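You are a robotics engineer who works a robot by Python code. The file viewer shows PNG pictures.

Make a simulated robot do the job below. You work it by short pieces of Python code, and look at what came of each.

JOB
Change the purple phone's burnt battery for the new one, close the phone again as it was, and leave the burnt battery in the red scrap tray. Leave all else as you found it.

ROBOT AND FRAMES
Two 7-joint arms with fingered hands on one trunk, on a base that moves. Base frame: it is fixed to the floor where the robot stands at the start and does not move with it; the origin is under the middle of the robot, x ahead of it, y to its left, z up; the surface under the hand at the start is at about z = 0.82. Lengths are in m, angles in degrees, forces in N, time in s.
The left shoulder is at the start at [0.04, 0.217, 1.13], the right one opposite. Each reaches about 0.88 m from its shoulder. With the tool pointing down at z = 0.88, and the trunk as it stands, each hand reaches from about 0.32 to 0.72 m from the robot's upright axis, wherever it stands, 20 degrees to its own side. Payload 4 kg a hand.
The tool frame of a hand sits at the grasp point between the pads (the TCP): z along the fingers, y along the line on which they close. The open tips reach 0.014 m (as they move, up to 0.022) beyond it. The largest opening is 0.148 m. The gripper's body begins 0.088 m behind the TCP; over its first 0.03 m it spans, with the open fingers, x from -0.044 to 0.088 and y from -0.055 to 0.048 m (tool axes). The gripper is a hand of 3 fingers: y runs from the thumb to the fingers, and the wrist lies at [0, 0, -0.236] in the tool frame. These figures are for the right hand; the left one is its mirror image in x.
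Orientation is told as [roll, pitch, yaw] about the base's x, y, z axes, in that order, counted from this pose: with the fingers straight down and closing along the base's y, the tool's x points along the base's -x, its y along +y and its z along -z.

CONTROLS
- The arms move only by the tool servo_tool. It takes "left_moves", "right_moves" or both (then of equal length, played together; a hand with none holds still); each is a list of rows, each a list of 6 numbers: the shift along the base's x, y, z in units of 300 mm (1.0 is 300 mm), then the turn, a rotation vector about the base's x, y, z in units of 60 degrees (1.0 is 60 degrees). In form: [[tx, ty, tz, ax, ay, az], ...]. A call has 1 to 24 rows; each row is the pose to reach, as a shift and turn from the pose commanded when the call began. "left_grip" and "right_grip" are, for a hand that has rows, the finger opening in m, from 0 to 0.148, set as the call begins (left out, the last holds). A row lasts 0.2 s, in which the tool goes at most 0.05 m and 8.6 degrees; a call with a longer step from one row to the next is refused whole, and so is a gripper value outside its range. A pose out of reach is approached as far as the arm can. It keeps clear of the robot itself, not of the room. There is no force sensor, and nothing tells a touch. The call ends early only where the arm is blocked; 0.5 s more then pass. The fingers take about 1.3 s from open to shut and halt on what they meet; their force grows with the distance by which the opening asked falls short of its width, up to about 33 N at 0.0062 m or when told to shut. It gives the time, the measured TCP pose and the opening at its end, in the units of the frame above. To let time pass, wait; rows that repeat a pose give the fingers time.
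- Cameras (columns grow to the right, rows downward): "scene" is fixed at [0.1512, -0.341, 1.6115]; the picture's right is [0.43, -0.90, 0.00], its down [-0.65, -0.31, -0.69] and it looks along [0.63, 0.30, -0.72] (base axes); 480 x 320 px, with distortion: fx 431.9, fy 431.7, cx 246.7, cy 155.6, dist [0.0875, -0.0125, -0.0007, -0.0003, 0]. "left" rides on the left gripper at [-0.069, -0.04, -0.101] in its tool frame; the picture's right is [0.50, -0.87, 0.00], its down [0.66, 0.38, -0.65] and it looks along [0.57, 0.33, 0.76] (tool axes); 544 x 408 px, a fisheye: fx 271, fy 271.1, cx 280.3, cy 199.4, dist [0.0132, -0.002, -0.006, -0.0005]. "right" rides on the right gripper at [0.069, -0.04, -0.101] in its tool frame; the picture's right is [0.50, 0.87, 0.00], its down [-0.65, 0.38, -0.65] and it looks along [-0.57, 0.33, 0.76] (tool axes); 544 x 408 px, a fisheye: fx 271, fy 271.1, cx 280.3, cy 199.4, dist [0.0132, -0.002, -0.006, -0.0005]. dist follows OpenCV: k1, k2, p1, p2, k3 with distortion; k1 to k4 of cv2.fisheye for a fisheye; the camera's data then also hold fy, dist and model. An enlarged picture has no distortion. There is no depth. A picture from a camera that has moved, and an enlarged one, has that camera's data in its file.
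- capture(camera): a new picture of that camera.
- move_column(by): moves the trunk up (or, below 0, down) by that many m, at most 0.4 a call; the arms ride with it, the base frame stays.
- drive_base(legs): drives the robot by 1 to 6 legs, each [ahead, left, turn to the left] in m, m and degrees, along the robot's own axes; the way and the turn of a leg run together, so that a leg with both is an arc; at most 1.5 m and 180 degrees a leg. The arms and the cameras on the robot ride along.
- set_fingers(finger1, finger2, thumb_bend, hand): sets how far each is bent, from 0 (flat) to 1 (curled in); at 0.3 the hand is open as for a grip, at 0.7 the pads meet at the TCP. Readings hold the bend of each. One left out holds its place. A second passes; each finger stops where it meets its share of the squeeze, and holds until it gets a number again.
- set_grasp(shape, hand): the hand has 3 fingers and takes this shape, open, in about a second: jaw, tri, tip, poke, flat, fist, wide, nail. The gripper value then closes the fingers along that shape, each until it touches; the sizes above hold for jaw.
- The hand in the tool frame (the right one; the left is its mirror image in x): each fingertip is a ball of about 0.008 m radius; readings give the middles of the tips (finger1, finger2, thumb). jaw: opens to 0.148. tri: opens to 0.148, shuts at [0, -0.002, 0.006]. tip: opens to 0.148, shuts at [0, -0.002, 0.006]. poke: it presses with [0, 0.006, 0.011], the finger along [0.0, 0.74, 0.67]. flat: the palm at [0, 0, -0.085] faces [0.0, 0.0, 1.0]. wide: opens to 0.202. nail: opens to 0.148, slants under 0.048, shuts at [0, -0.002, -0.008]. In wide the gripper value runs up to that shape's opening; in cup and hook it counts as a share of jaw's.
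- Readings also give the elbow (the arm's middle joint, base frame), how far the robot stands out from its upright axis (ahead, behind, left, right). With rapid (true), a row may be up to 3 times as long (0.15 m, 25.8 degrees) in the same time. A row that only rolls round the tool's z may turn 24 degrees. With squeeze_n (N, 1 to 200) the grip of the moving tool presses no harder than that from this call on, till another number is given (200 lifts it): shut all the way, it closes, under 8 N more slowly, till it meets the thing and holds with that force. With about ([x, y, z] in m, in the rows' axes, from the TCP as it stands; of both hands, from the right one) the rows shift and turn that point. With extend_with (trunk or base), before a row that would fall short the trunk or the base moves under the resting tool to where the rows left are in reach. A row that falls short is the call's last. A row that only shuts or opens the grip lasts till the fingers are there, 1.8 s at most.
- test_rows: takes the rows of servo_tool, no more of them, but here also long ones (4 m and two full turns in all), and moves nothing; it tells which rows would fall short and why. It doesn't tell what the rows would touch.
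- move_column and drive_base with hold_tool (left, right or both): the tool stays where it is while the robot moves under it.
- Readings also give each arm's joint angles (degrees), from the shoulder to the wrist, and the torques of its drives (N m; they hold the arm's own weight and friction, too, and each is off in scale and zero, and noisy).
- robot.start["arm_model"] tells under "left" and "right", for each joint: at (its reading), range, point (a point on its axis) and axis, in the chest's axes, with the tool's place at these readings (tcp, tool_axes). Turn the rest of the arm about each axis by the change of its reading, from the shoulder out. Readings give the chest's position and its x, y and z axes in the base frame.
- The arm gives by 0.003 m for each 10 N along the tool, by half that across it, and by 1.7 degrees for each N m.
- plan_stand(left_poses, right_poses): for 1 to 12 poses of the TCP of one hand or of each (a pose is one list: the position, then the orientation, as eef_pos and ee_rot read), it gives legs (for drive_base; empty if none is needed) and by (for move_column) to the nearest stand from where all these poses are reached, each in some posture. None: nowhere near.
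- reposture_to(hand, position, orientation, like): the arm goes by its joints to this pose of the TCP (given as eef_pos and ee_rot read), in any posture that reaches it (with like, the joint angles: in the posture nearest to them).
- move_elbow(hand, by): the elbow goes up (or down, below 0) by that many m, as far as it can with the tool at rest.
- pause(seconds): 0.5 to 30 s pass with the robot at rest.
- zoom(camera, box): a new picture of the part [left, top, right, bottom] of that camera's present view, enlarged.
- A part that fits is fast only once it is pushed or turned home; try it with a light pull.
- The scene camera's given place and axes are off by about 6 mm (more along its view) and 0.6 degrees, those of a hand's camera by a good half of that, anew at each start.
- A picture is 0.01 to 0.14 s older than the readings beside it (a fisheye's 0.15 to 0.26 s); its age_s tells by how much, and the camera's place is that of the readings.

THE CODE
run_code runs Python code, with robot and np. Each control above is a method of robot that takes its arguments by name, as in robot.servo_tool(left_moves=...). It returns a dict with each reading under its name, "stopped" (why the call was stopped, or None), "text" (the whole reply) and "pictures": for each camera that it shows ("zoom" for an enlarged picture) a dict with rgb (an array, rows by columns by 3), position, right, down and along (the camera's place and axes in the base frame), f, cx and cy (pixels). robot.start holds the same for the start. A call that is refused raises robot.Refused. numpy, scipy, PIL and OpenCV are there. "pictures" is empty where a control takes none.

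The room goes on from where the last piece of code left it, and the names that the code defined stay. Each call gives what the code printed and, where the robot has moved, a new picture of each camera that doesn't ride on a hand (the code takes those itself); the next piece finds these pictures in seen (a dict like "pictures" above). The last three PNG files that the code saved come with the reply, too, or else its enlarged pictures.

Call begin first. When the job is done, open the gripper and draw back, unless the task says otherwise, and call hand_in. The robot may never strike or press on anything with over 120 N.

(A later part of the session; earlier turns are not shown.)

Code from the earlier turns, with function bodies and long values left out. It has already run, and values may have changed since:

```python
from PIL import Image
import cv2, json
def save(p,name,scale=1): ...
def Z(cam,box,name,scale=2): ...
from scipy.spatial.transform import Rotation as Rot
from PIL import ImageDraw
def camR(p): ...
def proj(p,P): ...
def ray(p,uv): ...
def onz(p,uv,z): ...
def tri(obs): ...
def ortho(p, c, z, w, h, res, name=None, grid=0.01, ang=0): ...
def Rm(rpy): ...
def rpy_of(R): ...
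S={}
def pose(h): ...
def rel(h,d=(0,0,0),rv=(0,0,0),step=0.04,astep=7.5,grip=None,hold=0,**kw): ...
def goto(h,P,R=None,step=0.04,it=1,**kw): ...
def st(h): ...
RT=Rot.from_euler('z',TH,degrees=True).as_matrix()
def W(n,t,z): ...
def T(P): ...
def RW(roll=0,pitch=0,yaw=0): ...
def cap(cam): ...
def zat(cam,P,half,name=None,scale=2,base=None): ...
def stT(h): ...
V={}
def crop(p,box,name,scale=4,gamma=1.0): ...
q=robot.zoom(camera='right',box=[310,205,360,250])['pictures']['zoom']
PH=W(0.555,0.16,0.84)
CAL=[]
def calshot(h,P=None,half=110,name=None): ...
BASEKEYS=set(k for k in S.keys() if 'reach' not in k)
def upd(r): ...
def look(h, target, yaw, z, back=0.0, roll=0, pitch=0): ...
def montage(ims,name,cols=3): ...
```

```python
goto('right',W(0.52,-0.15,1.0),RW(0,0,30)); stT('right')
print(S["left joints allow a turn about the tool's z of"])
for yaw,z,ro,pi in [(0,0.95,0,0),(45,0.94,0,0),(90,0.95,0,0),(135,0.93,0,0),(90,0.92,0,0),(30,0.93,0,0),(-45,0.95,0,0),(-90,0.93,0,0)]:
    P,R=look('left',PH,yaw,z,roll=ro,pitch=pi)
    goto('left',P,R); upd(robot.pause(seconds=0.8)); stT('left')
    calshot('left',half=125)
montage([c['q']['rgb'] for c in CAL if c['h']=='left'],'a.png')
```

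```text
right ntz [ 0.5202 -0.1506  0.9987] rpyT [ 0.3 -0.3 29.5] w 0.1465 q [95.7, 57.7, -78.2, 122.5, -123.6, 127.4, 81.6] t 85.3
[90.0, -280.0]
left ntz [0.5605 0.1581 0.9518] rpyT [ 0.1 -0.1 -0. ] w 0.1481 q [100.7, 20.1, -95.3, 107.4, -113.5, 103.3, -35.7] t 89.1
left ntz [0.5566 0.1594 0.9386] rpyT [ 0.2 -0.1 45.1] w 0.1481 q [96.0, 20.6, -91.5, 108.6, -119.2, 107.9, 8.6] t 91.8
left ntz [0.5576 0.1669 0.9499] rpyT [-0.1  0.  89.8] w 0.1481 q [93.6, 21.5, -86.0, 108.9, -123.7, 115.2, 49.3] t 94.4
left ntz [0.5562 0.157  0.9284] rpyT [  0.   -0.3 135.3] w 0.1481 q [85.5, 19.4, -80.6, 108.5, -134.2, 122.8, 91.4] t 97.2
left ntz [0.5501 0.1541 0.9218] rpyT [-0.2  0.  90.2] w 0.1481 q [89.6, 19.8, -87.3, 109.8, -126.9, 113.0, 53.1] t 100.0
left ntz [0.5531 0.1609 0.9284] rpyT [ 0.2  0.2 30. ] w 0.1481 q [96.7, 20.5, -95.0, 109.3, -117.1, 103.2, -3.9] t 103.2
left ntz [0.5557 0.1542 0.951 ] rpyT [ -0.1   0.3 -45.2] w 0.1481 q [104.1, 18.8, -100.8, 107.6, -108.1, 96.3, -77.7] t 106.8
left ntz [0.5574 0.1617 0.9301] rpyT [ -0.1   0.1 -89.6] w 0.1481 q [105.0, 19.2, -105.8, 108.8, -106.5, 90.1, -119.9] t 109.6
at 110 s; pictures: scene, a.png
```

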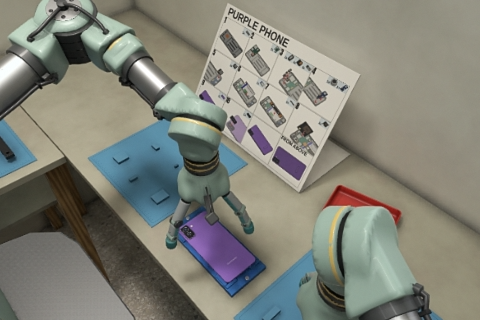

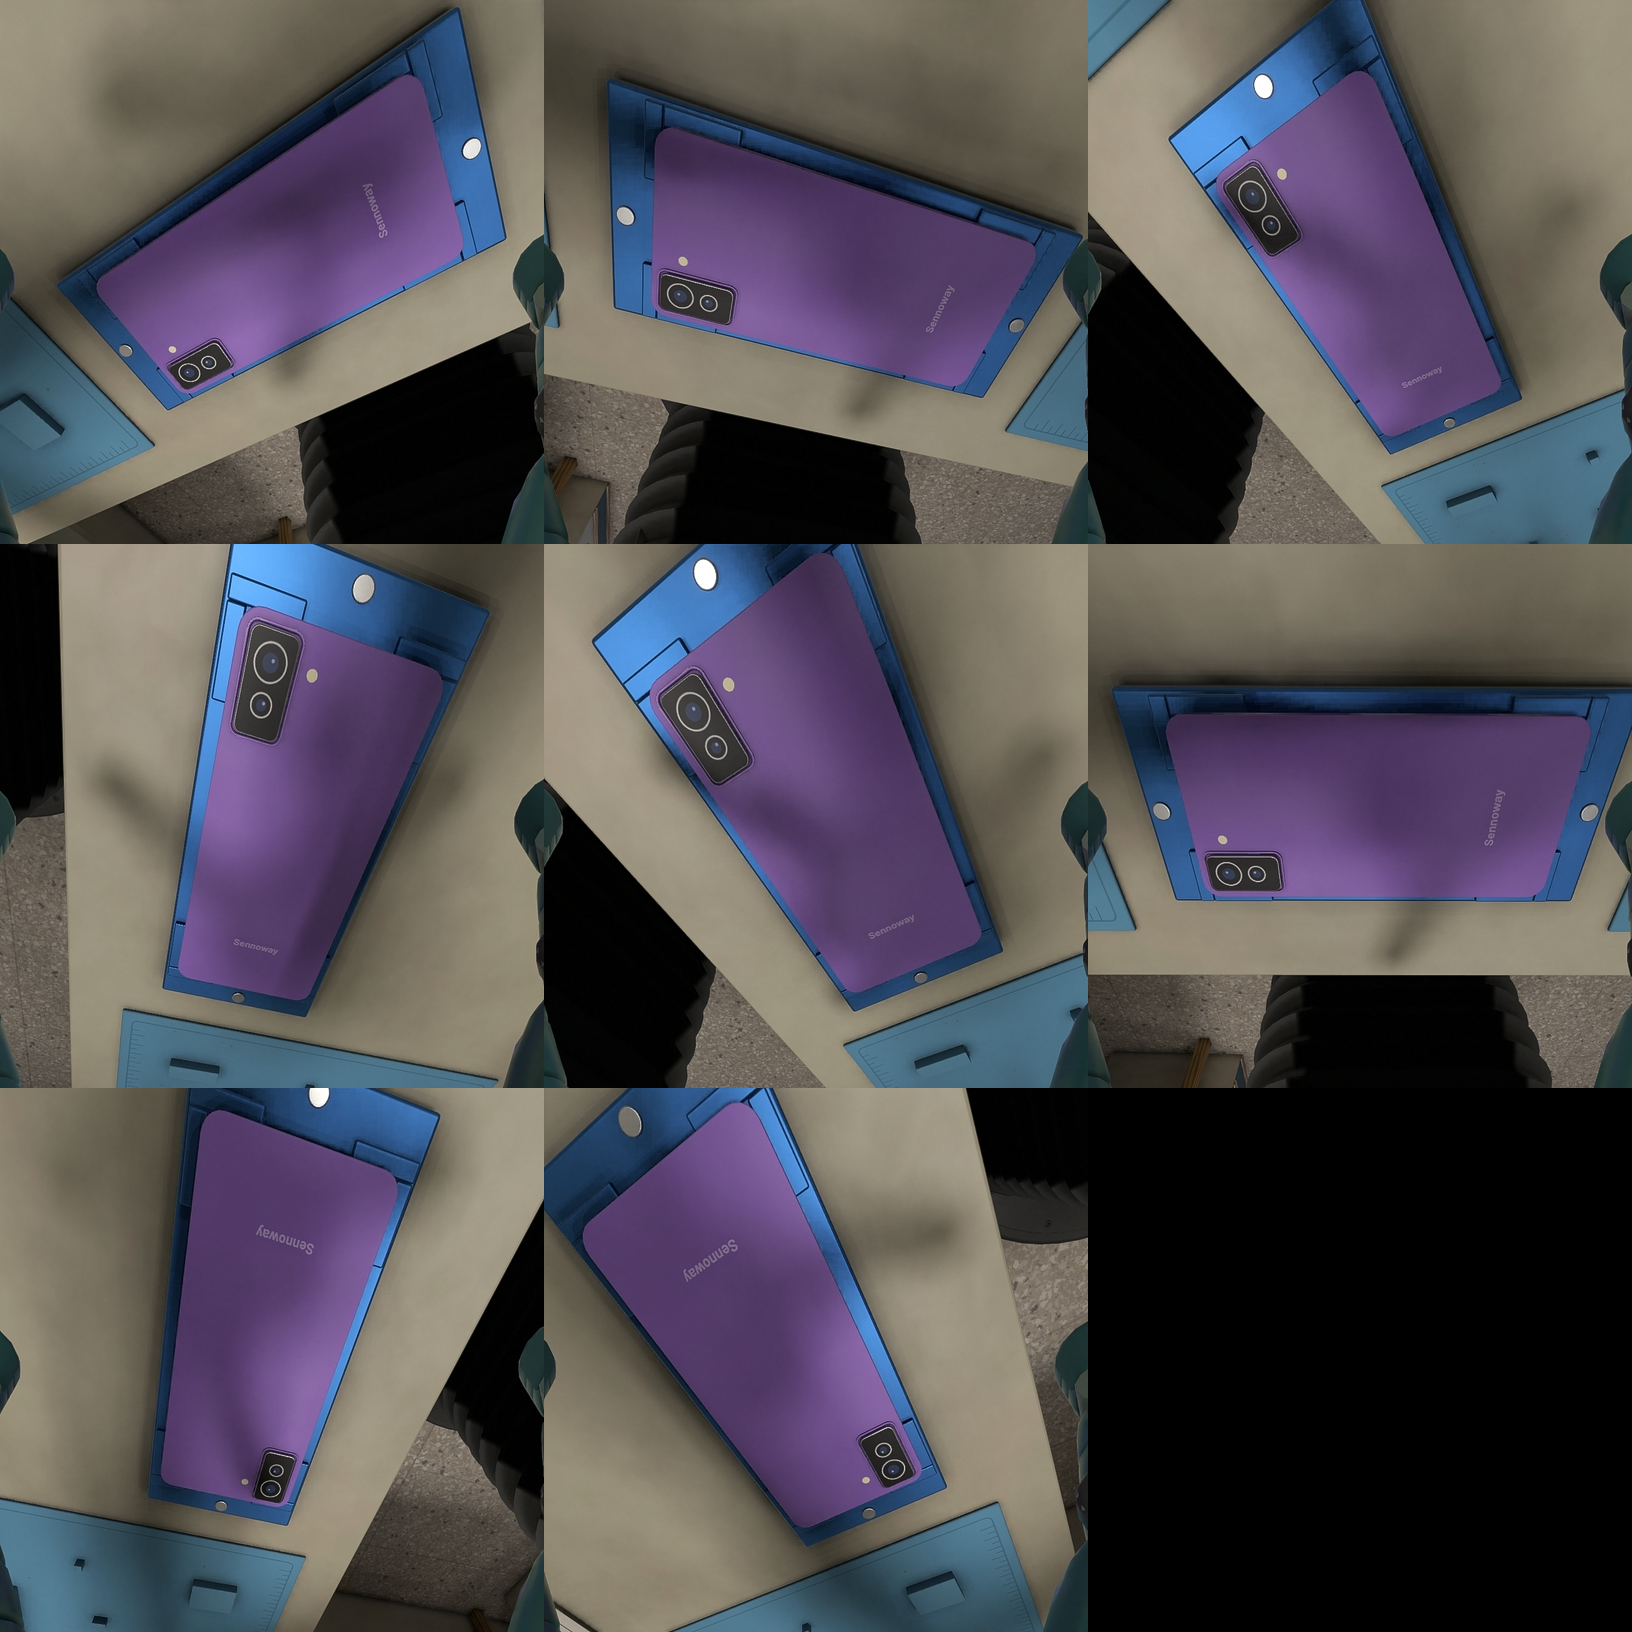

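```python
from scipy.optimize import least_squares
from scipy import ndimage as ndi
G=[[(293,411),(294,442),(56,59),(134,193)],[(190,445),(149,466),None,(328,152)],[(147,337),(93,325),(486,217),(387,251)],[(143,239),(95,180),(426,372),(367,343)],[(181,151),(166,40),(350,453),(325,403)],[(219,386),(189,403),(368,79),(311,187)],[(269,425),(256,456),None,(244,156)],[(357,360),(381,386),(47,202),(141,259)],[(397,294),(450,304),(53,334),(138,334)],
[(172,349),(125,351),(472,148),(375,210)],[(139,261),(81,215),(472,325),(395,309)],[(194,174),(175,86),(361,422),(333,377)],[(312,131),(363,44),(237,453),(255,402)],[(184,140),(161,30),(376,433),(347,382)],[(134,296),(73,267),(501,268),(406,274)],[(244,394),(221,417),None,(285,152)],[(322,392),(324,425),(86,33),(166,172)]]
def blob(p,uv,ch,rad=22):
    a=np.asarray(p['rgb']).astype(float); u,v=int(uv[0]),int(uv[1])
    u0,v0=max(0,u-rad),max(0,v-rad); w=a[v0:v+rad+1,u0:u+rad+1]
    g=w[...,1] if ch=='g' else w[...,0]
    c=np.median(g[v-v0-1:v-v0+2,u-u0-1:u-u0+2]); bg=np.percentile(g,30)
    m=g>(c+bg)/2; L,_=ndi.label(m); m=ndi.binary_fill_holes(L==L[v-v0,u-u0])
    m2=ndi.binary_dilation(m,iterations=1); wt=np.clip((g-bg)/(c-bg),0,1)*m2; wt[ndi.binary_erosion(m)]=1
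    yy,xx=np.indices(g.shape); return np.array([(xx*wt).sum()/wt.sum()+u0,(yy*wt).sum()/wt.sum()+v0])
OBS=[]
for i,(c,g) in enumerate(zip(CAL,G)):
    for j,uv in enumerate(g):
        if uv is None: continue
        r_=np.array(uv,float) if j==3 else blob(c['q'],uv,'g' if j==0 else 'r')
        if np.linalg.norm(r_-uv)>2: print('far',i,j,r_,uv)
        OBS.append([i,j,r_])
def corr(p,e):
    # e: 6-vector, camera-frame shift and turn
    q=dict(p); R=camR(p); U,_,Vt=np.linalg.svd(R); R=U@Vt
    q['position']=np.array(p['position'])+R@e[:3]; R=R@Rot.from_rotvec(e[3:6]).as_matrix()
    q['right'],q['down'],q['along']=R.T; return q
def res(x):
    E={'right':x[:6],'left':x[6:12]}; X=x[12:24].reshape(4,3); out=[]
    for i,j,uv in OBS:
        out+=list(proj(corr(CAL[i]['q'],E[CAL[i]['h']]),X[j])-uv)
    return np.array(out+list(x[:3]/0.003)+list(x[3:6]/0.006)+list(x[6:9]/0.003)+list(x[9:12]/0.006))
x0=np.concatenate([np.zeros(12)]+[tri([(CAL[i]['q'],uv) for i,jj,uv in OBS if jj==j])[0] for j in range(4)])
print('before',res(x0).std())
s=least_squares(res,x0,x_scale=0.001); x=s.x; print('after',s.fun.std())
print(x[:6],x[6:12]); print([T(X) for X in x[12:].reshape(4,3)])
rr=s.fun[:-12].reshape(-1,2)
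for i in range(len(CAL)): print(i,CAL[i]['h'],np.array([rr[k] for k,o in enumerate(OBS) if o[0]==i]).round(1).tolist())
```

```text
before 6.521512586748158
after 1.2476171280991186
[ 0.0059 -0.0032 -0.0025  0.0148 -0.0015 -0.002 ] [ 0.0003 -0.0007 -0.0014  0.0041  0.005   0.0037]
[array([0.5545, 0.2219, 0.833 ]), array([0.5646, 0.2496, 0.8251]), array([0.564 , 0.0529, 0.8255]), array([0.5641, 0.0987, 0.8329])]
0 right [[0.1, 0.7], [0.2, 0.9], [-0.1, 0.4], [-1.6, 0.7]]
1 right [[1.6, -0.5], [1.9, -0.6], [1.2, 0.1]]
2 right [[-0.2, 0.9], [-0.1, 1.0], [0.4, 1.0], [-0.8, 0.7]]
3 right [[1.3, -2.5], [1.5, -2.4], [1.2, -1.7], [0.5, -1.8]]
4 right [[-0.1, -1.3], [-0.0, -0.8], [0.1, -0.3], [-0.8, -1.5]]
5 right [[-0.6, 0.2], [-0.6, 0.3], [-0.5, -1.1], [-0.5, -0.5]]
6 right [[0.6, -1.1], [0.6, -1.1], [0.6, -1.2]]
7 right [[-0.6, -0.1], [-0.6, -0.1], [1.1, 0.8], [-1.3, 0.6]]
8 right [[-1.9, 2.7], [-1.8, 2.6], [-0.5, 2.8], [-0.3, 2.4]]
9 left [[-0.3, 1.4], [-0.3, 1.4], [-0.1, 1.4], [-0.4, 1.8]]
10 left [[-0.3, -1.3], [-0.6, -1.5], [0.4, -0.7], [0.4, -0.7]]
11 left [[0.6, -2.2], [0.4, -2.6], [0.7, -1.4], [1.0, -2.0]]
12 left [[-0.7, 1.9], [-1.0, 2.3], [-0.2, 0.5], [0.0, 0.7]]
13 left [[-3.0, 1.2], [-3.5, 1.0], [-1.6, 0.8], [-2.0, 1.2]]
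14 left [[0.6, 0.0], [0.5, 0.2], [0.8, -0.5], [0.4, -0.3]]
15 left [[0.5, 1.1], [0.4, 1.1], [0.2, 0.5]]
16 left [[2.4, -1.2], [2.2, -1.4], [2.7, -2.0], [2.1, -1.2]]
at 110 s; pictures: none, as the robot has not moved
```

```python
def orthoT(p,c,z,w,h,res,name=None,grid=0.01,gamma=1.0):
    # table frame: up=+n, left=+t ; c=(n,t)
    Wd=int(round(w/res));H=int(round(h/res))
    u,v=np.meshgrid(np.arange(Wd),np.arange(H))
    P=np.stack([c[0]-(v-H/2)*res,c[1]-(u-Wd/2)*res,np.full(u.shape,z)],-1)@RT.T
    uv=proj(p,P).astype(np.float32)
    im=cv2.remap(np.asarray(p['rgb']).astype(np.uint8),uv[...,0],uv[...,1],cv2.INTER_CUBIC)
    if gamma!=1: im=((im/255.)**gamma*255).astype(np.uint8)
    if grid:
        I=Image.fromarray(im); D=ImageDraw.Draw(I,'RGBA')
        for k in range(int(np.ceil((c[0]-h/2)/grid)),int(np.floor((c[0]+h/2)/grid))+1):
            vv=H/2-(k*grid-c[0])/res; D.line([(0,vv),(Wd,vv)],fill=(255,255,0,50)); D.text((2,vv),'%.0f'%(k*grid*1000),fill=(255,60,60,255))
        for k in range(int(np.ceil((c[1]-w/2)/grid)),int(np.floor((c[1]+w/2)/grid))+1):
            uu=Wd/2-(k*grid-c[1])/res; D.line([(uu,0),(uu,H)],fill=(255,255,0,50)); D.text((uu+2,2),'%.0f'%(k*grid*1000),fill=(255,60,60,255))
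        im=np.array(I)
    if name: Image.fromarray(im).save(name)
    return im
def solveBA():
    global E,XF,PV
    N=len(CAL)
    def res2(x):
        E={'right':x[:6],'left':x[6:12]}; X=x[12:24].reshape(4,3); D=x[24:].reshape(N,6); out=[]
        qs=[corr(corr(CAL[i]['q'],E[CAL[i]['h']]),D[i]) for i in range(N)]
        for i,j,uv in OBS: out+=list((proj(qs[i],X[j])-uv)/0.15)
        return np.array(out+list(x[:3]/0.004)+list(x[3:6]/0.008)+list(x[6:9]/0.004)+list(x[9:12]/0.008)+list((D/np.array([4e-4]*3+[1.5e-3]*3)).ravel()))
    s=least_squares(res2,np.concatenate([x[:24],np.zeros(6*N)]),x_scale=0.001); y=s.x
    E={'right':y[:6],'left':y[6:12]}; XF=y[12:24].reshape(4,3); D=y[24:].reshape(N,6)
    PV=[corr(corr(CAL[i]['q'],E[CAL[i]['h']]),D[i]) for i in range(N)]
    print('px rms',s.fun[:2*len(OBS)].std()*0.15,'D std',D.std(0)); print(E); print(np.array([T(X) for X in XF])*1000)
    C=np.linalg.inv(s.jac.T@s.jac); print('sd',np.sqrt(np.diag(C))[:24]*1000)
solveBA()
# logo refinement by template
def hp(im):
    g=im.astype(np.float32).mean(2); return g/ (cv2.GaussianBlur(g,(0,0),15)+1)-1
lg=T(XF[3]); 
for it in range(2):
    pats=[hp(orthoT(PV[i],lg[:2],lg[2],0.014,0.034,1e-4,grid=0)) for i in range(len(CAL))]
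    LOGO=pats[1] if it==0 else np.mean(pats,0)
    for o in OBS:
        if o[1]!=3: continue
        m=cv2.matchTemplate(pats[o[0]],LOGO[20:-20,20:-20],cv2.TM_CCOEFF_NORMED); v,u=np.unravel_index(m.argmax(),m.shape)
        du=(m[v,u-1]-m[v,u+1])/(2*(m[v,u-1]-2*m[v,u]+m[v,u+1])); dv=(m[v-1,u]-m[v+1,u])/(2*(m[v-1,u]-2*m[v,u]+m[v+1,u]))
        o[2]=proj(PV[o[0]],W(lg[0]-(v+dv-20)*1e-4,lg[1]-(u+du-20)*1e-4,lg[2]))
    solveBA(); lg=T(XF[3])
ims=[orthoT(PV[i],(0.564,0.151),lg[2],0.22,0.11,2e-4,grid=0) for i in range(len(CAL))]
Image.fromarray(np.median(ims,0).astype(np.uint8)).save('a.png')
orthoT(PV[14],(0.564,0.151),lg[2],0.22,0.11,1.5e-4,'b.png')
```

```text
px rms 0.17332454066584438 D std [0.0003 0.0004 0.0004 0.0012 0.0012 0.0008]
{'right': array([ 0.0042, -0.0048, -0.001 ,  0.0071,  0.0041,  0.0024]), 'left': array([ 0.0002, -0.0006,  0.    ,  0.0033,  0.0053,  0.0044])}
[[554.6072 221.0529 834.9609]
 [564.5515 248.2639 827.396 ]
 [563.6436  54.5166 827.4568]
 [563.7645  99.565  834.5534]]
sd [0.4947 1.1562 1.6346 1.6008 3.2405 3.7757 0.4951 1.1638 1.6174 1.447  3.3316 3.7771 0.3494 0.405  1.7159 0.4881 0.5576 1.7326 0.5161 0.5975 1.7147 0.3079
 0.354  1.7045]
px rms 0.04108137517148021 D std [0.0003 0.0004 0.0004 0.0011 0.0008 0.0006]
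{'right': array([ 0.0049, -0.004 , -0.0008,  0.0117,  0.0028, -0.0021]), 'left': array([ 0.0003, -0.0004,  0.0002,  0.0054,  0.0061,  0.0014])}
[[554.3682 221.1256 834.0883]
 [564.2617 248.5549 826.2927]
 [563.9715  54.1335 826.5115]
 [564.025   99.5654 834.2397]]
sd [0.4912 1.1577 1.6339 1.6012 3.2313 3.7799 0.4926 1.1646 1.6165 1.4451 3.3245 3.7779 0.3495 0.4053 1.7185 0.4888 0.5589 1.7358 0.5177 0.5998 1.7175 0.3079
 0.3542 1.7063]
px rms 0.04074276538205202 D std [0.0003 0.0004 0.0004 0.0011 0.0008 0.0006]
{'right': array([ 0.0049, -0.004 , -0.0008,  0.0117,  0.0028, -0.0021]), 'left': array([ 0.0003, -0.0004,  0.0002,  0.0054,  0.0061,  0.0014])}
[[554.3659 221.1251 834.0924]
 [564.2586 248.5543 826.2973]
 [563.9733  54.1348 826.515 ]
 [564.0261  99.5668 834.243 ]]
sd [0.4912 1.1577 1.6339 1.6012 3.2313 3.7799 0.4926 1.1646 1.6165 1.4451 3.3246 3.7779 0.3495 0.4053 1.7185 0.4888 0.5589 1.7358 0.5177 0.5998 1.7175 0.3079
 0.3542 1.7063]
at 110 s; pictures: a.png, b.png
```

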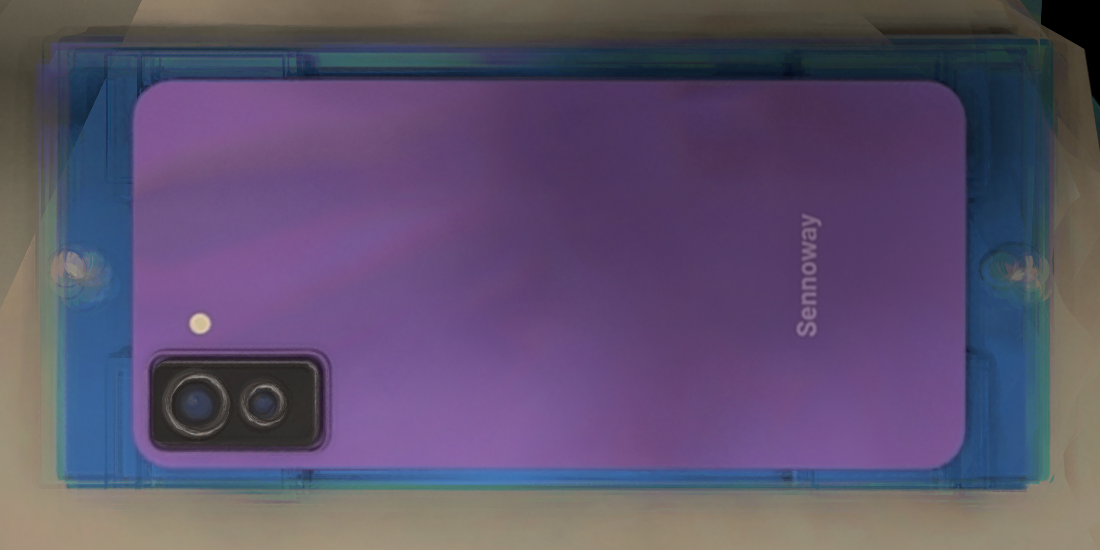

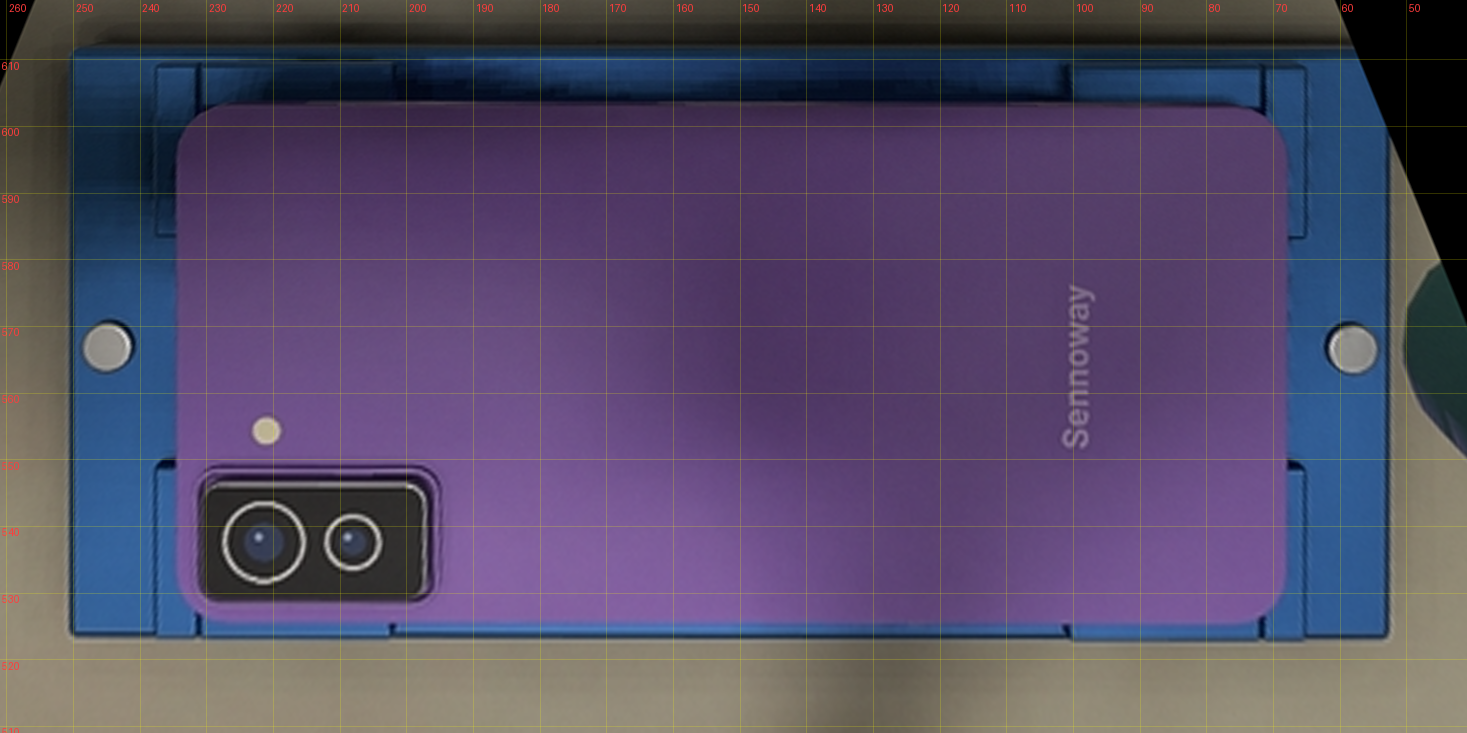

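```python
PH=W(0.5643,0.1512,0.834)
def aim(h,target,az,el,dist,alpha):
    # camera looks toward azimuth az (table frame, deg), down by el; target at alpha from the tool z
    sx=1 if h=='right' else -1
    hd=W(np.cos(np.radians(az)),np.sin(np.radians(az)),0); dn=np.array([0,0,-1.])
    view=hd*np.cos(np.radians(el))+dn*np.sin(np.radians(el))
    tilt=np.radians(90-el-alpha); zt=hd*np.sin(tilt)+dn*np.cos(tilt); ft=hd*np.cos(tilt)-dn*np.sin(tilt)
    A=np.array([[-sx*0.866,0.5,0],[0,0,1.]]); A[0]/=np.linalg.norm(A[0]); A=np.array([A[0],A[1],np.cross(A[0],A[1])]).T
    R=np.array([ft,zt,np.cross(ft,zt)]).T@A.T
    cam=target-view*dist
    return cam-R@np.array([sx*0.069,-0.04,-0.101]),R
def lowest(h,P,R):
    sx=1 if h=='right' else -1
    pts=np.array([[0.071,0.041,0.006],[-0.071,0.041,0.006],[0,-0.082,0.006],[sx*0.069,-0.04,-0.101]])
    return (P+pts@R.T)[:,2]-np.array([0.009,0.009,0.009,0.03])
def autoobs(i):
    c=CAL[i]; q=corr(c['q'],E[c['h']])
    for j in range(3):
        uv=proj(q,XF[j])
        if min(uv)<14 or max(uv)>530: continue
        b=blob(c['q'],uv,'g' if j==0 else 'r')
        if np.linalg.norm(b-uv)<6: OBS.append([i,j,b])
        else: print('skip',i,j,b-uv)
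    lg=T(XF[3]); pat=hp(orthoT(q,lg[:2],lg[2],0.02,0.04,1e-4,grid=0))
    m=cv2.matchTemplate(pat,LOGO[20:-20,20:-20].astype(np.float32),cv2.TM_CCOEFF_NORMED); v,u=np.unravel_index(m.argmax(),m.shape)
    if m.max()>0.6 and 0<u<m.shape[1]-1 and 0<v<m.shape[0]-1:
        du=(m[v,u-1]-m[v,u+1])/(2*(m[v,u-1]-2*m[v,u]+m[v,u+1])); dv=(m[v-1,u]-m[v+1,u])/(2*(m[v-1,u]-2*m[v,u]+m[v+1,u]))
        OBS.append([i,3,proj(q,W(lg[0]-(v+dv-50)*1e-4,lg[1]-(u+du-50)*1e-4,lg[2]))])
    else: print('logo skip',i,m.max())
n0=len(CAL)
for az,el,d,al in [(-90,85,0.24,25),(-90,45,0.26,20),(-135,45,0.25,22),(-50,45,0.25,22),(-150,85,0.24,28)]:
    P,R=aim('left',PH,az,el,d,al); print(T(P),lowest('left',P,R))
    if len(CAL)==n0: goto('left',W(0.557,0.16,0.95),RW(0,0,0))
    goto('left',P,R); upd(robot.pause(seconds=0.8)); stT('left')
    calshot('left',half=115)
montage([c['q']['rgb'] for c in CAL[n0:]],'a.png')
P,R=look('left',W(0.62,0.41,0.825),90,1.0); goto('left',P,R); upd(robot.pause(seconds=0.8)); stT('left')
V['matL']=zat('left',W(0.62,0.41,0.825),150)
orthoT(corr(V['matL'],E['left']),(0.63,0.41),0.828,0.32,0.32,3e-4,'b.png')
```

```text
[0.5642 0.1317 0.9509] [0.9082 0.9503 0.9503 1.0431]
left ntz [0.5638 0.1314 0.9512] rpyT [-10.5 -17.7 121.8] w 0.1481 q [98.2, 3.0, -95.8, 92.4, -131.2, 132.4, 70.1] t 117.3
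[0.5642 0.2201 0.96  ] [0.9802 0.9283 0.9283 0.9878]
left ntz [0.5646 0.2206 0.9613] rpyT [ 13.5  21.4 122.4] w 0.1481 q [72.7, 40.7, -60.6, 115.4, -120.0, 106.2, 68.0] t 120.2
[0.6094 0.1965 0.949 ] [0.9665 0.9184 0.9184 0.9808]
left ntz [0.6095 0.1969 0.9481] rpyT [11.8 20.  77.3] w 0.1481 q [85.0, 27.7, -78.1, 86.3, -110.3, 113.7, 7.9] t 122.8
[0.5231 0.2001 0.949 ] [0.9665 0.9184 0.9184 0.9808]
left ntz [0.5227 0.1993 0.9493] rpyT [ 11.7  19.7 162. ] w 0.1481 q [71.7, 35.6, -61.9, 136.1, -145.4, 118.7, 122.6] t 126.6
[0.5529 0.1448 0.949 ] [0.9024 0.9504 0.9504 1.0431]
left ntz [0.5529 0.1459 0.947 ] rpyT [-11.6 -19.6  61.8] w 0.1481 q [104.0, 9.8, -100.7, 118.2, -134.9, 114.0, 39.8] t 131.1
left ntz [0.6353 0.4346 1.0014] rpyT [-0.2  0.1 90.1] w 0.1481 q [108.3, 50.6, -100.8, 93.5, -115.6, 113.0, 5.2] t 134.5
at 135 s; pictures: scene, a.png, b.png
```

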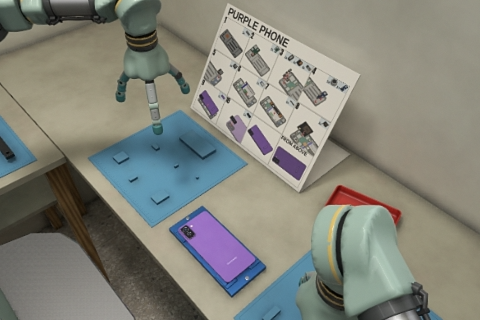

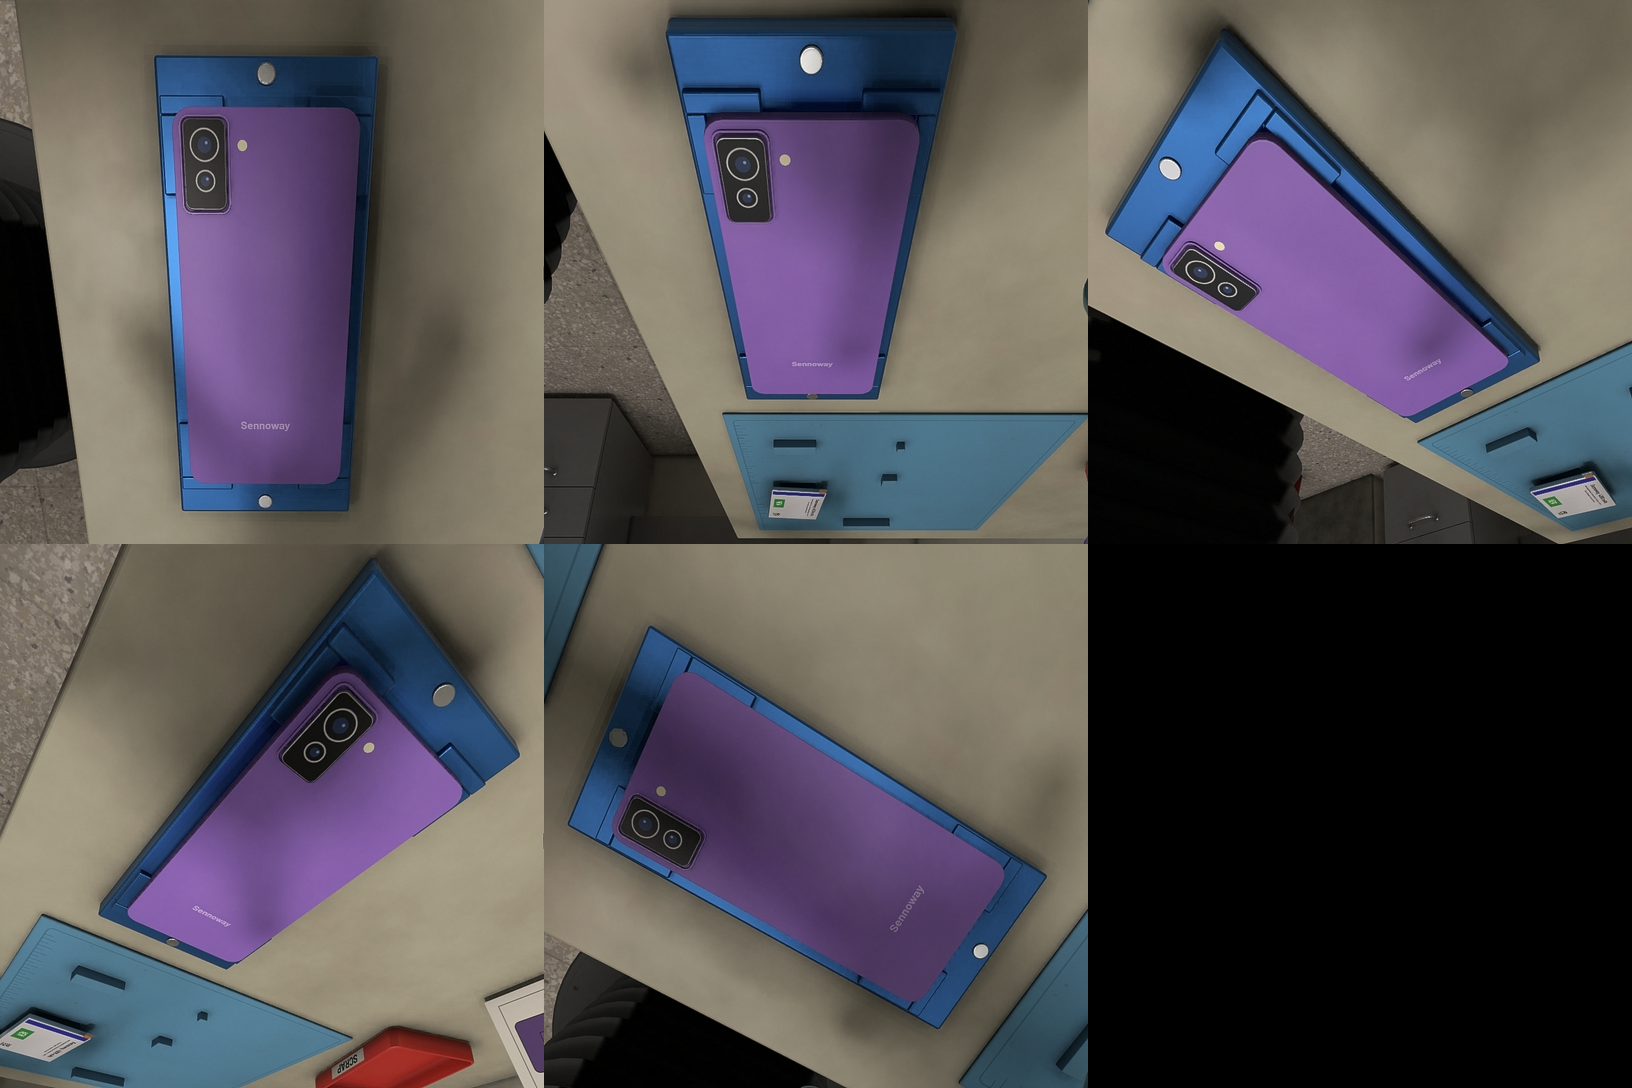

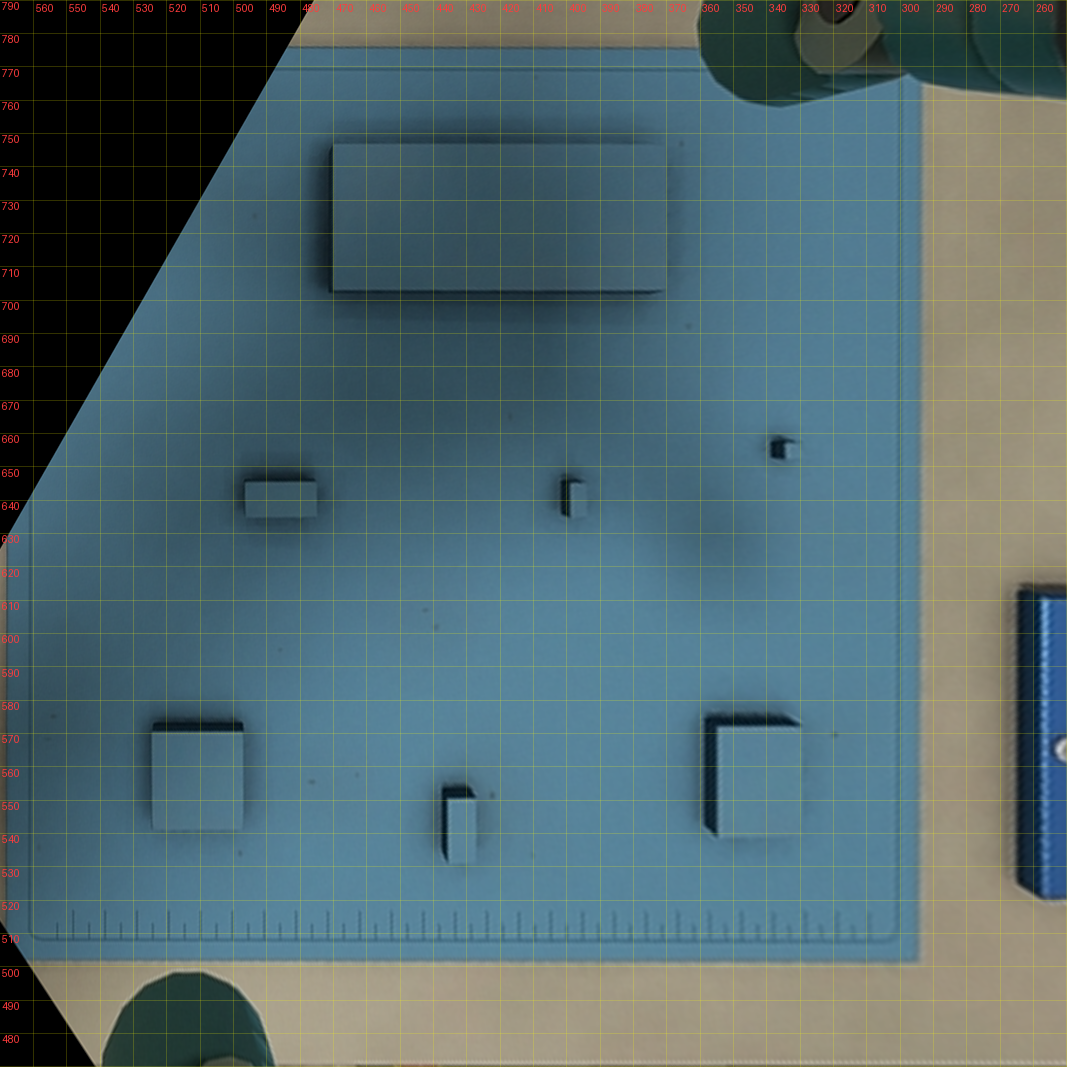

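```python
P,R=look('left',W(0.62,0.41,0.825),-30,0.98); goto('left',P,R); upd(robot.pause(seconds=0.8)); stT('left')
V['matL2']=zat('left',W(0.62,0.41,0.825),150)
goto('left',W(0.56,0.44,1.0),RW(0,0,90))
n1=len(CAL)
goto('right',W(0.557,0.1,0.96),RW(0,0,60))
for az,el,d,al in [(90,85,0.24,25),(90,45,0.26,20),(135,45,0.25,22),(55,45,0.25,22),(150,85,0.24,28),(90,30,0.28,28)]:
    P,R=aim('right',PH,az,el,d,al); print(T(P),lowest('right',P,R))
    goto('right',P,R); upd(robot.pause(seconds=0.8)); stT('right')
    calshot('right',half=115)
montage([c['q']['rgb'] for c in CAL[n1:]],'a.png')
for i in range(n0,len(CAL)): autoobs(i)
solveBA()
V['low1']=zat('right',W(0.54,0.068,0.83),35); crop(V['low1'],(0,0,544,544),'b.png',2,0.7)
```

```text
left ntz [0.6327 0.3912 0.9788] rpyT [  0.3   0.  -30.1] w 0.1481 q [111.4, 45.7, -109.5, 97.4, -107.8, 101.7, -103.2] t 139.3
[0.5642 0.1707 0.9509] [0.9503 0.9082 0.9503 1.0431]
right ntz [0.5682 0.1679 0.9503] rpyT [-10.7  16.9  58.8] w 0.1465 q [99.5, -6.0, -97.1, 82.2, -128.0, 129.4, 69.9] t 147.4
[0.5642 0.0823 0.96  ] [0.9283 0.9802 0.9283 0.9878]
right ntz [0.5625 0.0834 0.9604] rpyT [ 13.6 -21.2  57.1] w 0.1465 q [75.0, 31.6, -63.7, 113.9, -123.1, 105.5, 76.2] t 150.0
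[0.6094 0.1059 0.949 ] [0.9184 0.9665 0.9184 0.9808]
right ntz [0.6114 0.1063 0.9503] rpyT [ 12.1 -19.7 103.1] w 0.1465 q [86.4, 19.2, -79.6, 81.8, -109.3, 111.6, 12.3] t 152.8
[0.5275 0.0989 0.949 ] [0.9184 0.9665 0.9184 0.9808]
right ntz [0.526  0.0997 0.9469] rpyT [ 11.9 -19.7  22.9] w 0.1465 q [73.6, 26.7, -66.2, 130.9, -146.6, 116.9, 122.8] t 156.3
[0.5529 0.1576 0.949 ] [0.9504 0.9024 0.9504 1.0431]
right ntz [0.5531 0.1571 0.9494] rpyT [-11.9  19.8 118.4] w 0.1465 q [104.7, 0.1, -101.2, 108.9, -131.7, 111.9, 41.1] t 160.7
[0.5642 0.0299 0.9306] [0.8948 0.96   0.8948 0.944 ]
right ntz [0.5654 0.0296 0.9305] rpyT [ 17.2 -27.3  55.3] w 0.1465 q [67.5, 43.9, -63.3, 115.8, -115.4, 91.4, 70.3] t 164.3
skip 18 1 [ 0.8411 11.9571]
skip 18 2 [ -6.2585 -11.0188]
logo skip 18 0.8513084
skip 19 1 [-8.5698 -3.5668]
skip 20 0 [5.774  4.4867]
code14:12: RuntimeWarning: divide by zero encountered in divide
  m2=ndi.binary_dilation(m,iterations=1); wt=np.clip((g-bg)/(c-bg),0,1)*m2; wt[ndi.binary_erosion(m)]=1
code14:12: RuntimeWarning: invalid value encountered in divide
  m2=ndi.binary_dilation(m,iterations=1); wt=np.clip((g-bg)/(c-bg),0,1)*m2; wt[ndi.binary_erosion(m)]=1
skip 20 1 [nan nan]
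skip 22 2 [ 2.2529 -6.0273]
skip 23 1 [0.9072 9.4916]
skip 25 0 [-6.6987  2.8053]
skip 25 1 [ -9.269  -10.3577]
skip 25 2 [0.7646 7.1521]
skip 27 0 [-7.8863  2.4545]
skip 27 1 [-0.1756 -7.6538]
skip 27 2 [7.2677 6.8477]
px rms 0.2653334614029029 D std [0.0004 0.0005 0.0006 0.0017 0.0019 0.0036]
{'right': array([ 0.0039, -0.0005, -0.0032,  0.0189,  0.0097, -0.0117]), 'left': array([-0.0015,  0.003 , -0.002 ,  0.0129,  0.0173, -0.0077])}
[[553.633  221.5543 835.9819]
 [563.2525 249.4941 827.5258]
 [565.3017  53.9356 829.1407]
 [564.8097  99.601  837.1529]]
sd [0.3307 0.4776 0.9456 1.2476 1.8305 2.0726 0.3324 0.4682 0.9324 1.1178 1.8845 2.1152 0.2179 0.2983 0.4035 0.303  0.3961 0.4206 0.3025 0.4077 0.3907 0.1899
 0.2461 0.3868]
at 164 s; pictures: scene, a.png, b.png
```

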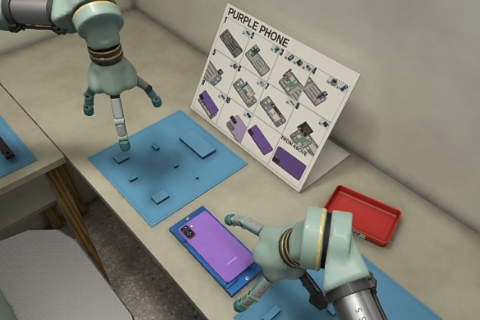

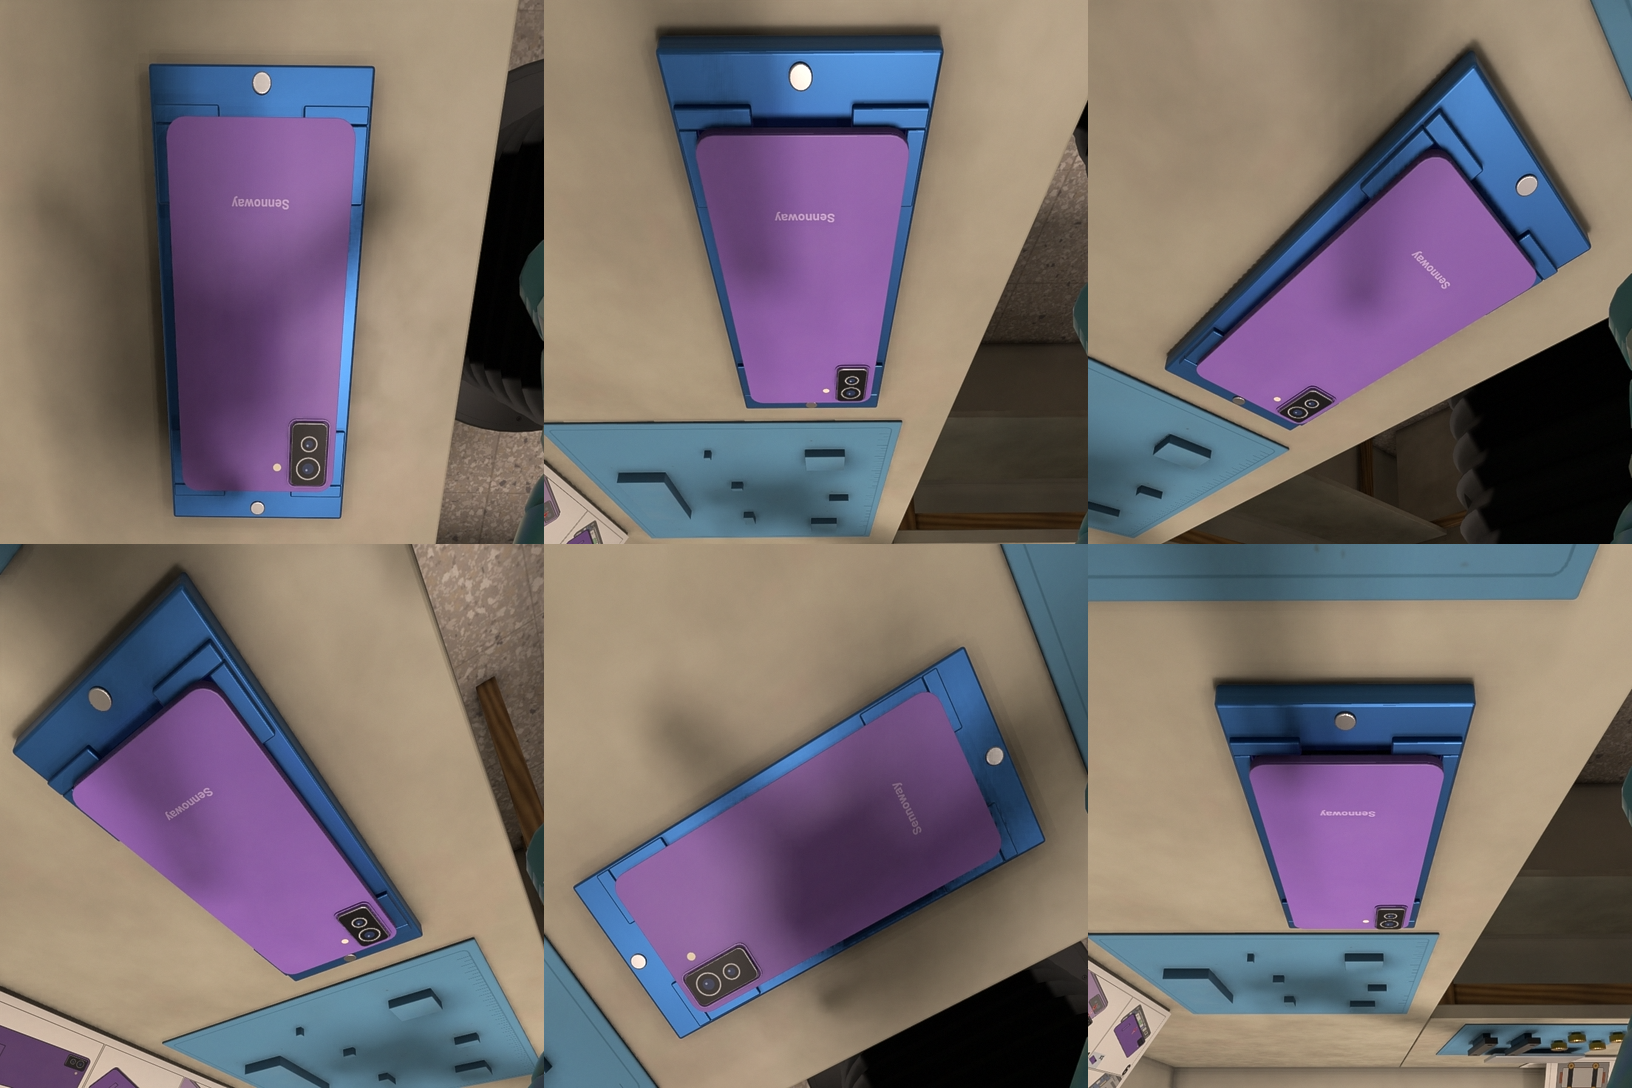

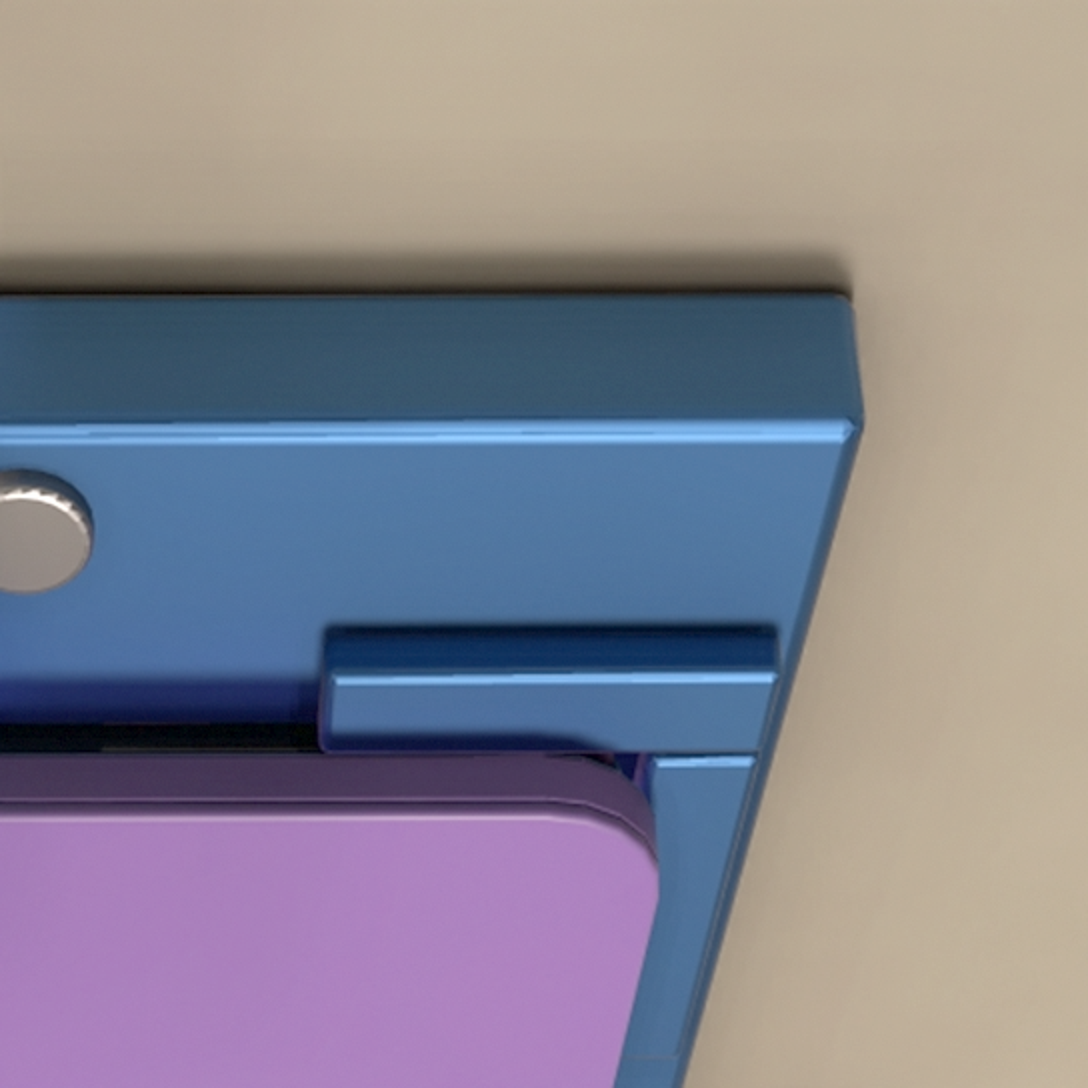

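```python
G2={17:[(242,145),(266,73),(265,501),(265,426)],18:[(241,160),(267,60),None,(268,364)],19:[(131,246),(82,168),None,(334,370)],20:[(369,204),(444,151),None,(211,372)],21:[(117,247),(74,193),(436,407),(363,364)],
22:[(277,467),(257,508),(262,83),(260,203)],23:[(282,390),None,(256,76),(260,217)],24:[(189,399),None,(439,185),(343,270)],25:[(345,397),None,(100,155),(189,260)],26:[(147,412),(95,417),(450,212),(362,264)],27:[(277,377),None,(257,177),(259,270)]}
OBS=[o for o in OBS if o[0]<17]
for i,g in G2.items():
    for j,uv in enumerate(g):
        if uv is None: continue
        r_=np.array(uv,float) if j==3 else blob(CAL[i]['q'],uv,'g' if j==0 else 'r',rad=22 if j else 9)
        if not np.linalg.norm(r_-uv)<2: print('far',i,j,r_,uv); continue
        OBS.append([i,j,r_])
solveBA(); lg=T(XF[3])
for it in range(2):
    pats=[hp(orthoT(PV[i],lg[:2],lg[2],0.014,0.034,1e-4,grid=0)) for i in range(len(CAL))]
    LOGO=np.mean(pats[:17],0)
    for o in OBS:
        if o[1]!=3: continue
        m=cv2.matchTemplate(pats[o[0]],LOGO[20:-20,20:-20],cv2.TM_CCOEFF_NORMED); v,u=np.unravel_index(m.argmax(),m.shape)
        du=(m[v,u-1]-m[v,u+1])/(2*(m[v,u-1]-2*m[v,u]+m[v,u+1])); dv=(m[v-1,u]-m[v+1,u])/(2*(m[v-1,u]-2*m[v,u]+m[v+1,u]))
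        o[2]=proj(PV[o[0]],W(lg[0]-(v+dv-20)*1e-4,lg[1]-(u+du-20)*1e-4,lg[2]))
    solveBA(); lg=T(XF[3])
for i in range(len(CAL)): print(i,(T(PV[i]['position']-corr(CAL[i]['q'],E[CAL[i]['h']])['position'])*1000).round(1),end=' | ')
a=Z('scene',[192,82,228,122],'a.png'); b=Z('scene',[240,120,280,160],'b.png')
```

```text
px rms 0.11292131354128901 D std [0.0003 0.0005 0.0004 0.0014 0.001  0.0011]
{'right': array([ 0.0048, -0.0015, -0.0038,  0.0099,  0.0018,  0.0007]), 'left': array([ 0.0004,  0.0017, -0.0029,  0.004 ,  0.0047,  0.0033])}
[[554.6045 220.9415 838.9982]
 [564.5404 248.1843 831.3501]
 [563.6843  54.5446 831.3779]
 [563.8934  99.785  839.0349]]
sd [0.3242 0.4398 0.9114 1.0294 1.7711 1.8803 0.321  0.4519 0.9014 1.0347 1.7851 1.9171 0.2056 0.2701 0.3712 0.2821 0.3528 0.3705 0.281  0.3737 0.3599 0.1786
 0.23   0.3659]
px rms 0.04728804600934577 D std [0.0003 0.0005 0.0004 0.0014 0.0009 0.0009]
{'right': array([ 0.0049, -0.0015, -0.0033,  0.0102,  0.0017, -0.    ]), 'left': array([ 0.0005,  0.0017, -0.0025,  0.0045,  0.0045,  0.0027])}
[[554.5826 220.7626 839.1533]
 [564.4833 247.9614 831.5009]
 [563.7476  54.7971 831.5093]
 [563.9132  99.9254 839.1621]]
sd [0.3234 0.4393 0.91   1.0295 1.7708 1.8811 0.3202 0.4518 0.9001 1.0349 1.7848 1.918  0.2052 0.2695 0.371  0.2815 0.352  0.3704 0.2804 0.3729 0.3598 0.1783
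 0.2296 0.3657]
px rms 0.047154331362877826 D std [0.0003 0.0005 0.0004 0.0014 0.0009 0.0009]
{'right': array([ 0.0049, -0.0015, -0.0033,  0.0102,  0.0017, -0.    ]), 'left': array([ 0.0005,  0.0018, -0.0025,  0.0046,  0.0046,  0.0027])}
[[554.5799 220.7615 839.1547]
 [564.4799 247.9607 831.5016]
 [563.7498  54.7977 831.5122]
 [563.9135  99.9241 839.1645]]
sd [0.3234 0.4393 0.91   1.0296 1.7708 1.8811 0.3202 0.4518 0.9001 1.0349 1.7848 1.918  0.2052 0.2695 0.371  0.2815 0.352  0.3704 0.2804 0.3729 0.3598 0.1783
 0.2296 0.3657]
0 [-0.1  0.4  0.2] | 1 [-0.5  0.  -0.3] | 2 [ 0.  -0.1  0.7] | 3 [ 0.6 -0.1 -0.6] | 4 [0.2 0.3 0.1] | 5 [ 0.3 -0.3  0.4] | 6 [ 0.7 -0.6 -0.1] | 7 [ 0.3  0.1 -0.9] | 8 [ 0.6 -0.4  0.4] | 9 [-0.4  0.4  0.3] | 10 [0.1 0.1 0.1] | 11 [ 0.2 -0.1 -0.6] | 12 [ 0.  -0.8 -0.4] | 13 [-0.8  0.   0.6] | 14 [-0.2 -0.1  0.1] | 15 [-0.2  0.4  0.3] | 16 [-0.6  0.3 -0. ] | 17 [0.4 0.1 0.3] | 18 [-0.1  0.2 -0.6] | 19 [ 0.4 -0.1 -0.7] | 20 [-0.8  0.1 -1. ] | 21 [-0.1 -0.   1. ] | 22 [0.4 0.3 0.2] | 23 [-0.   0.7 -0.1] | 24 [-0.5 -0.2  0.2] | 25 [-0.5 -0.1  0.3] | 26 [ 0.4 -0.1 -0.2] | 27 [ 0.4 -0.4  0.1] |
at 164 s; pictures: a.png, b.png
```

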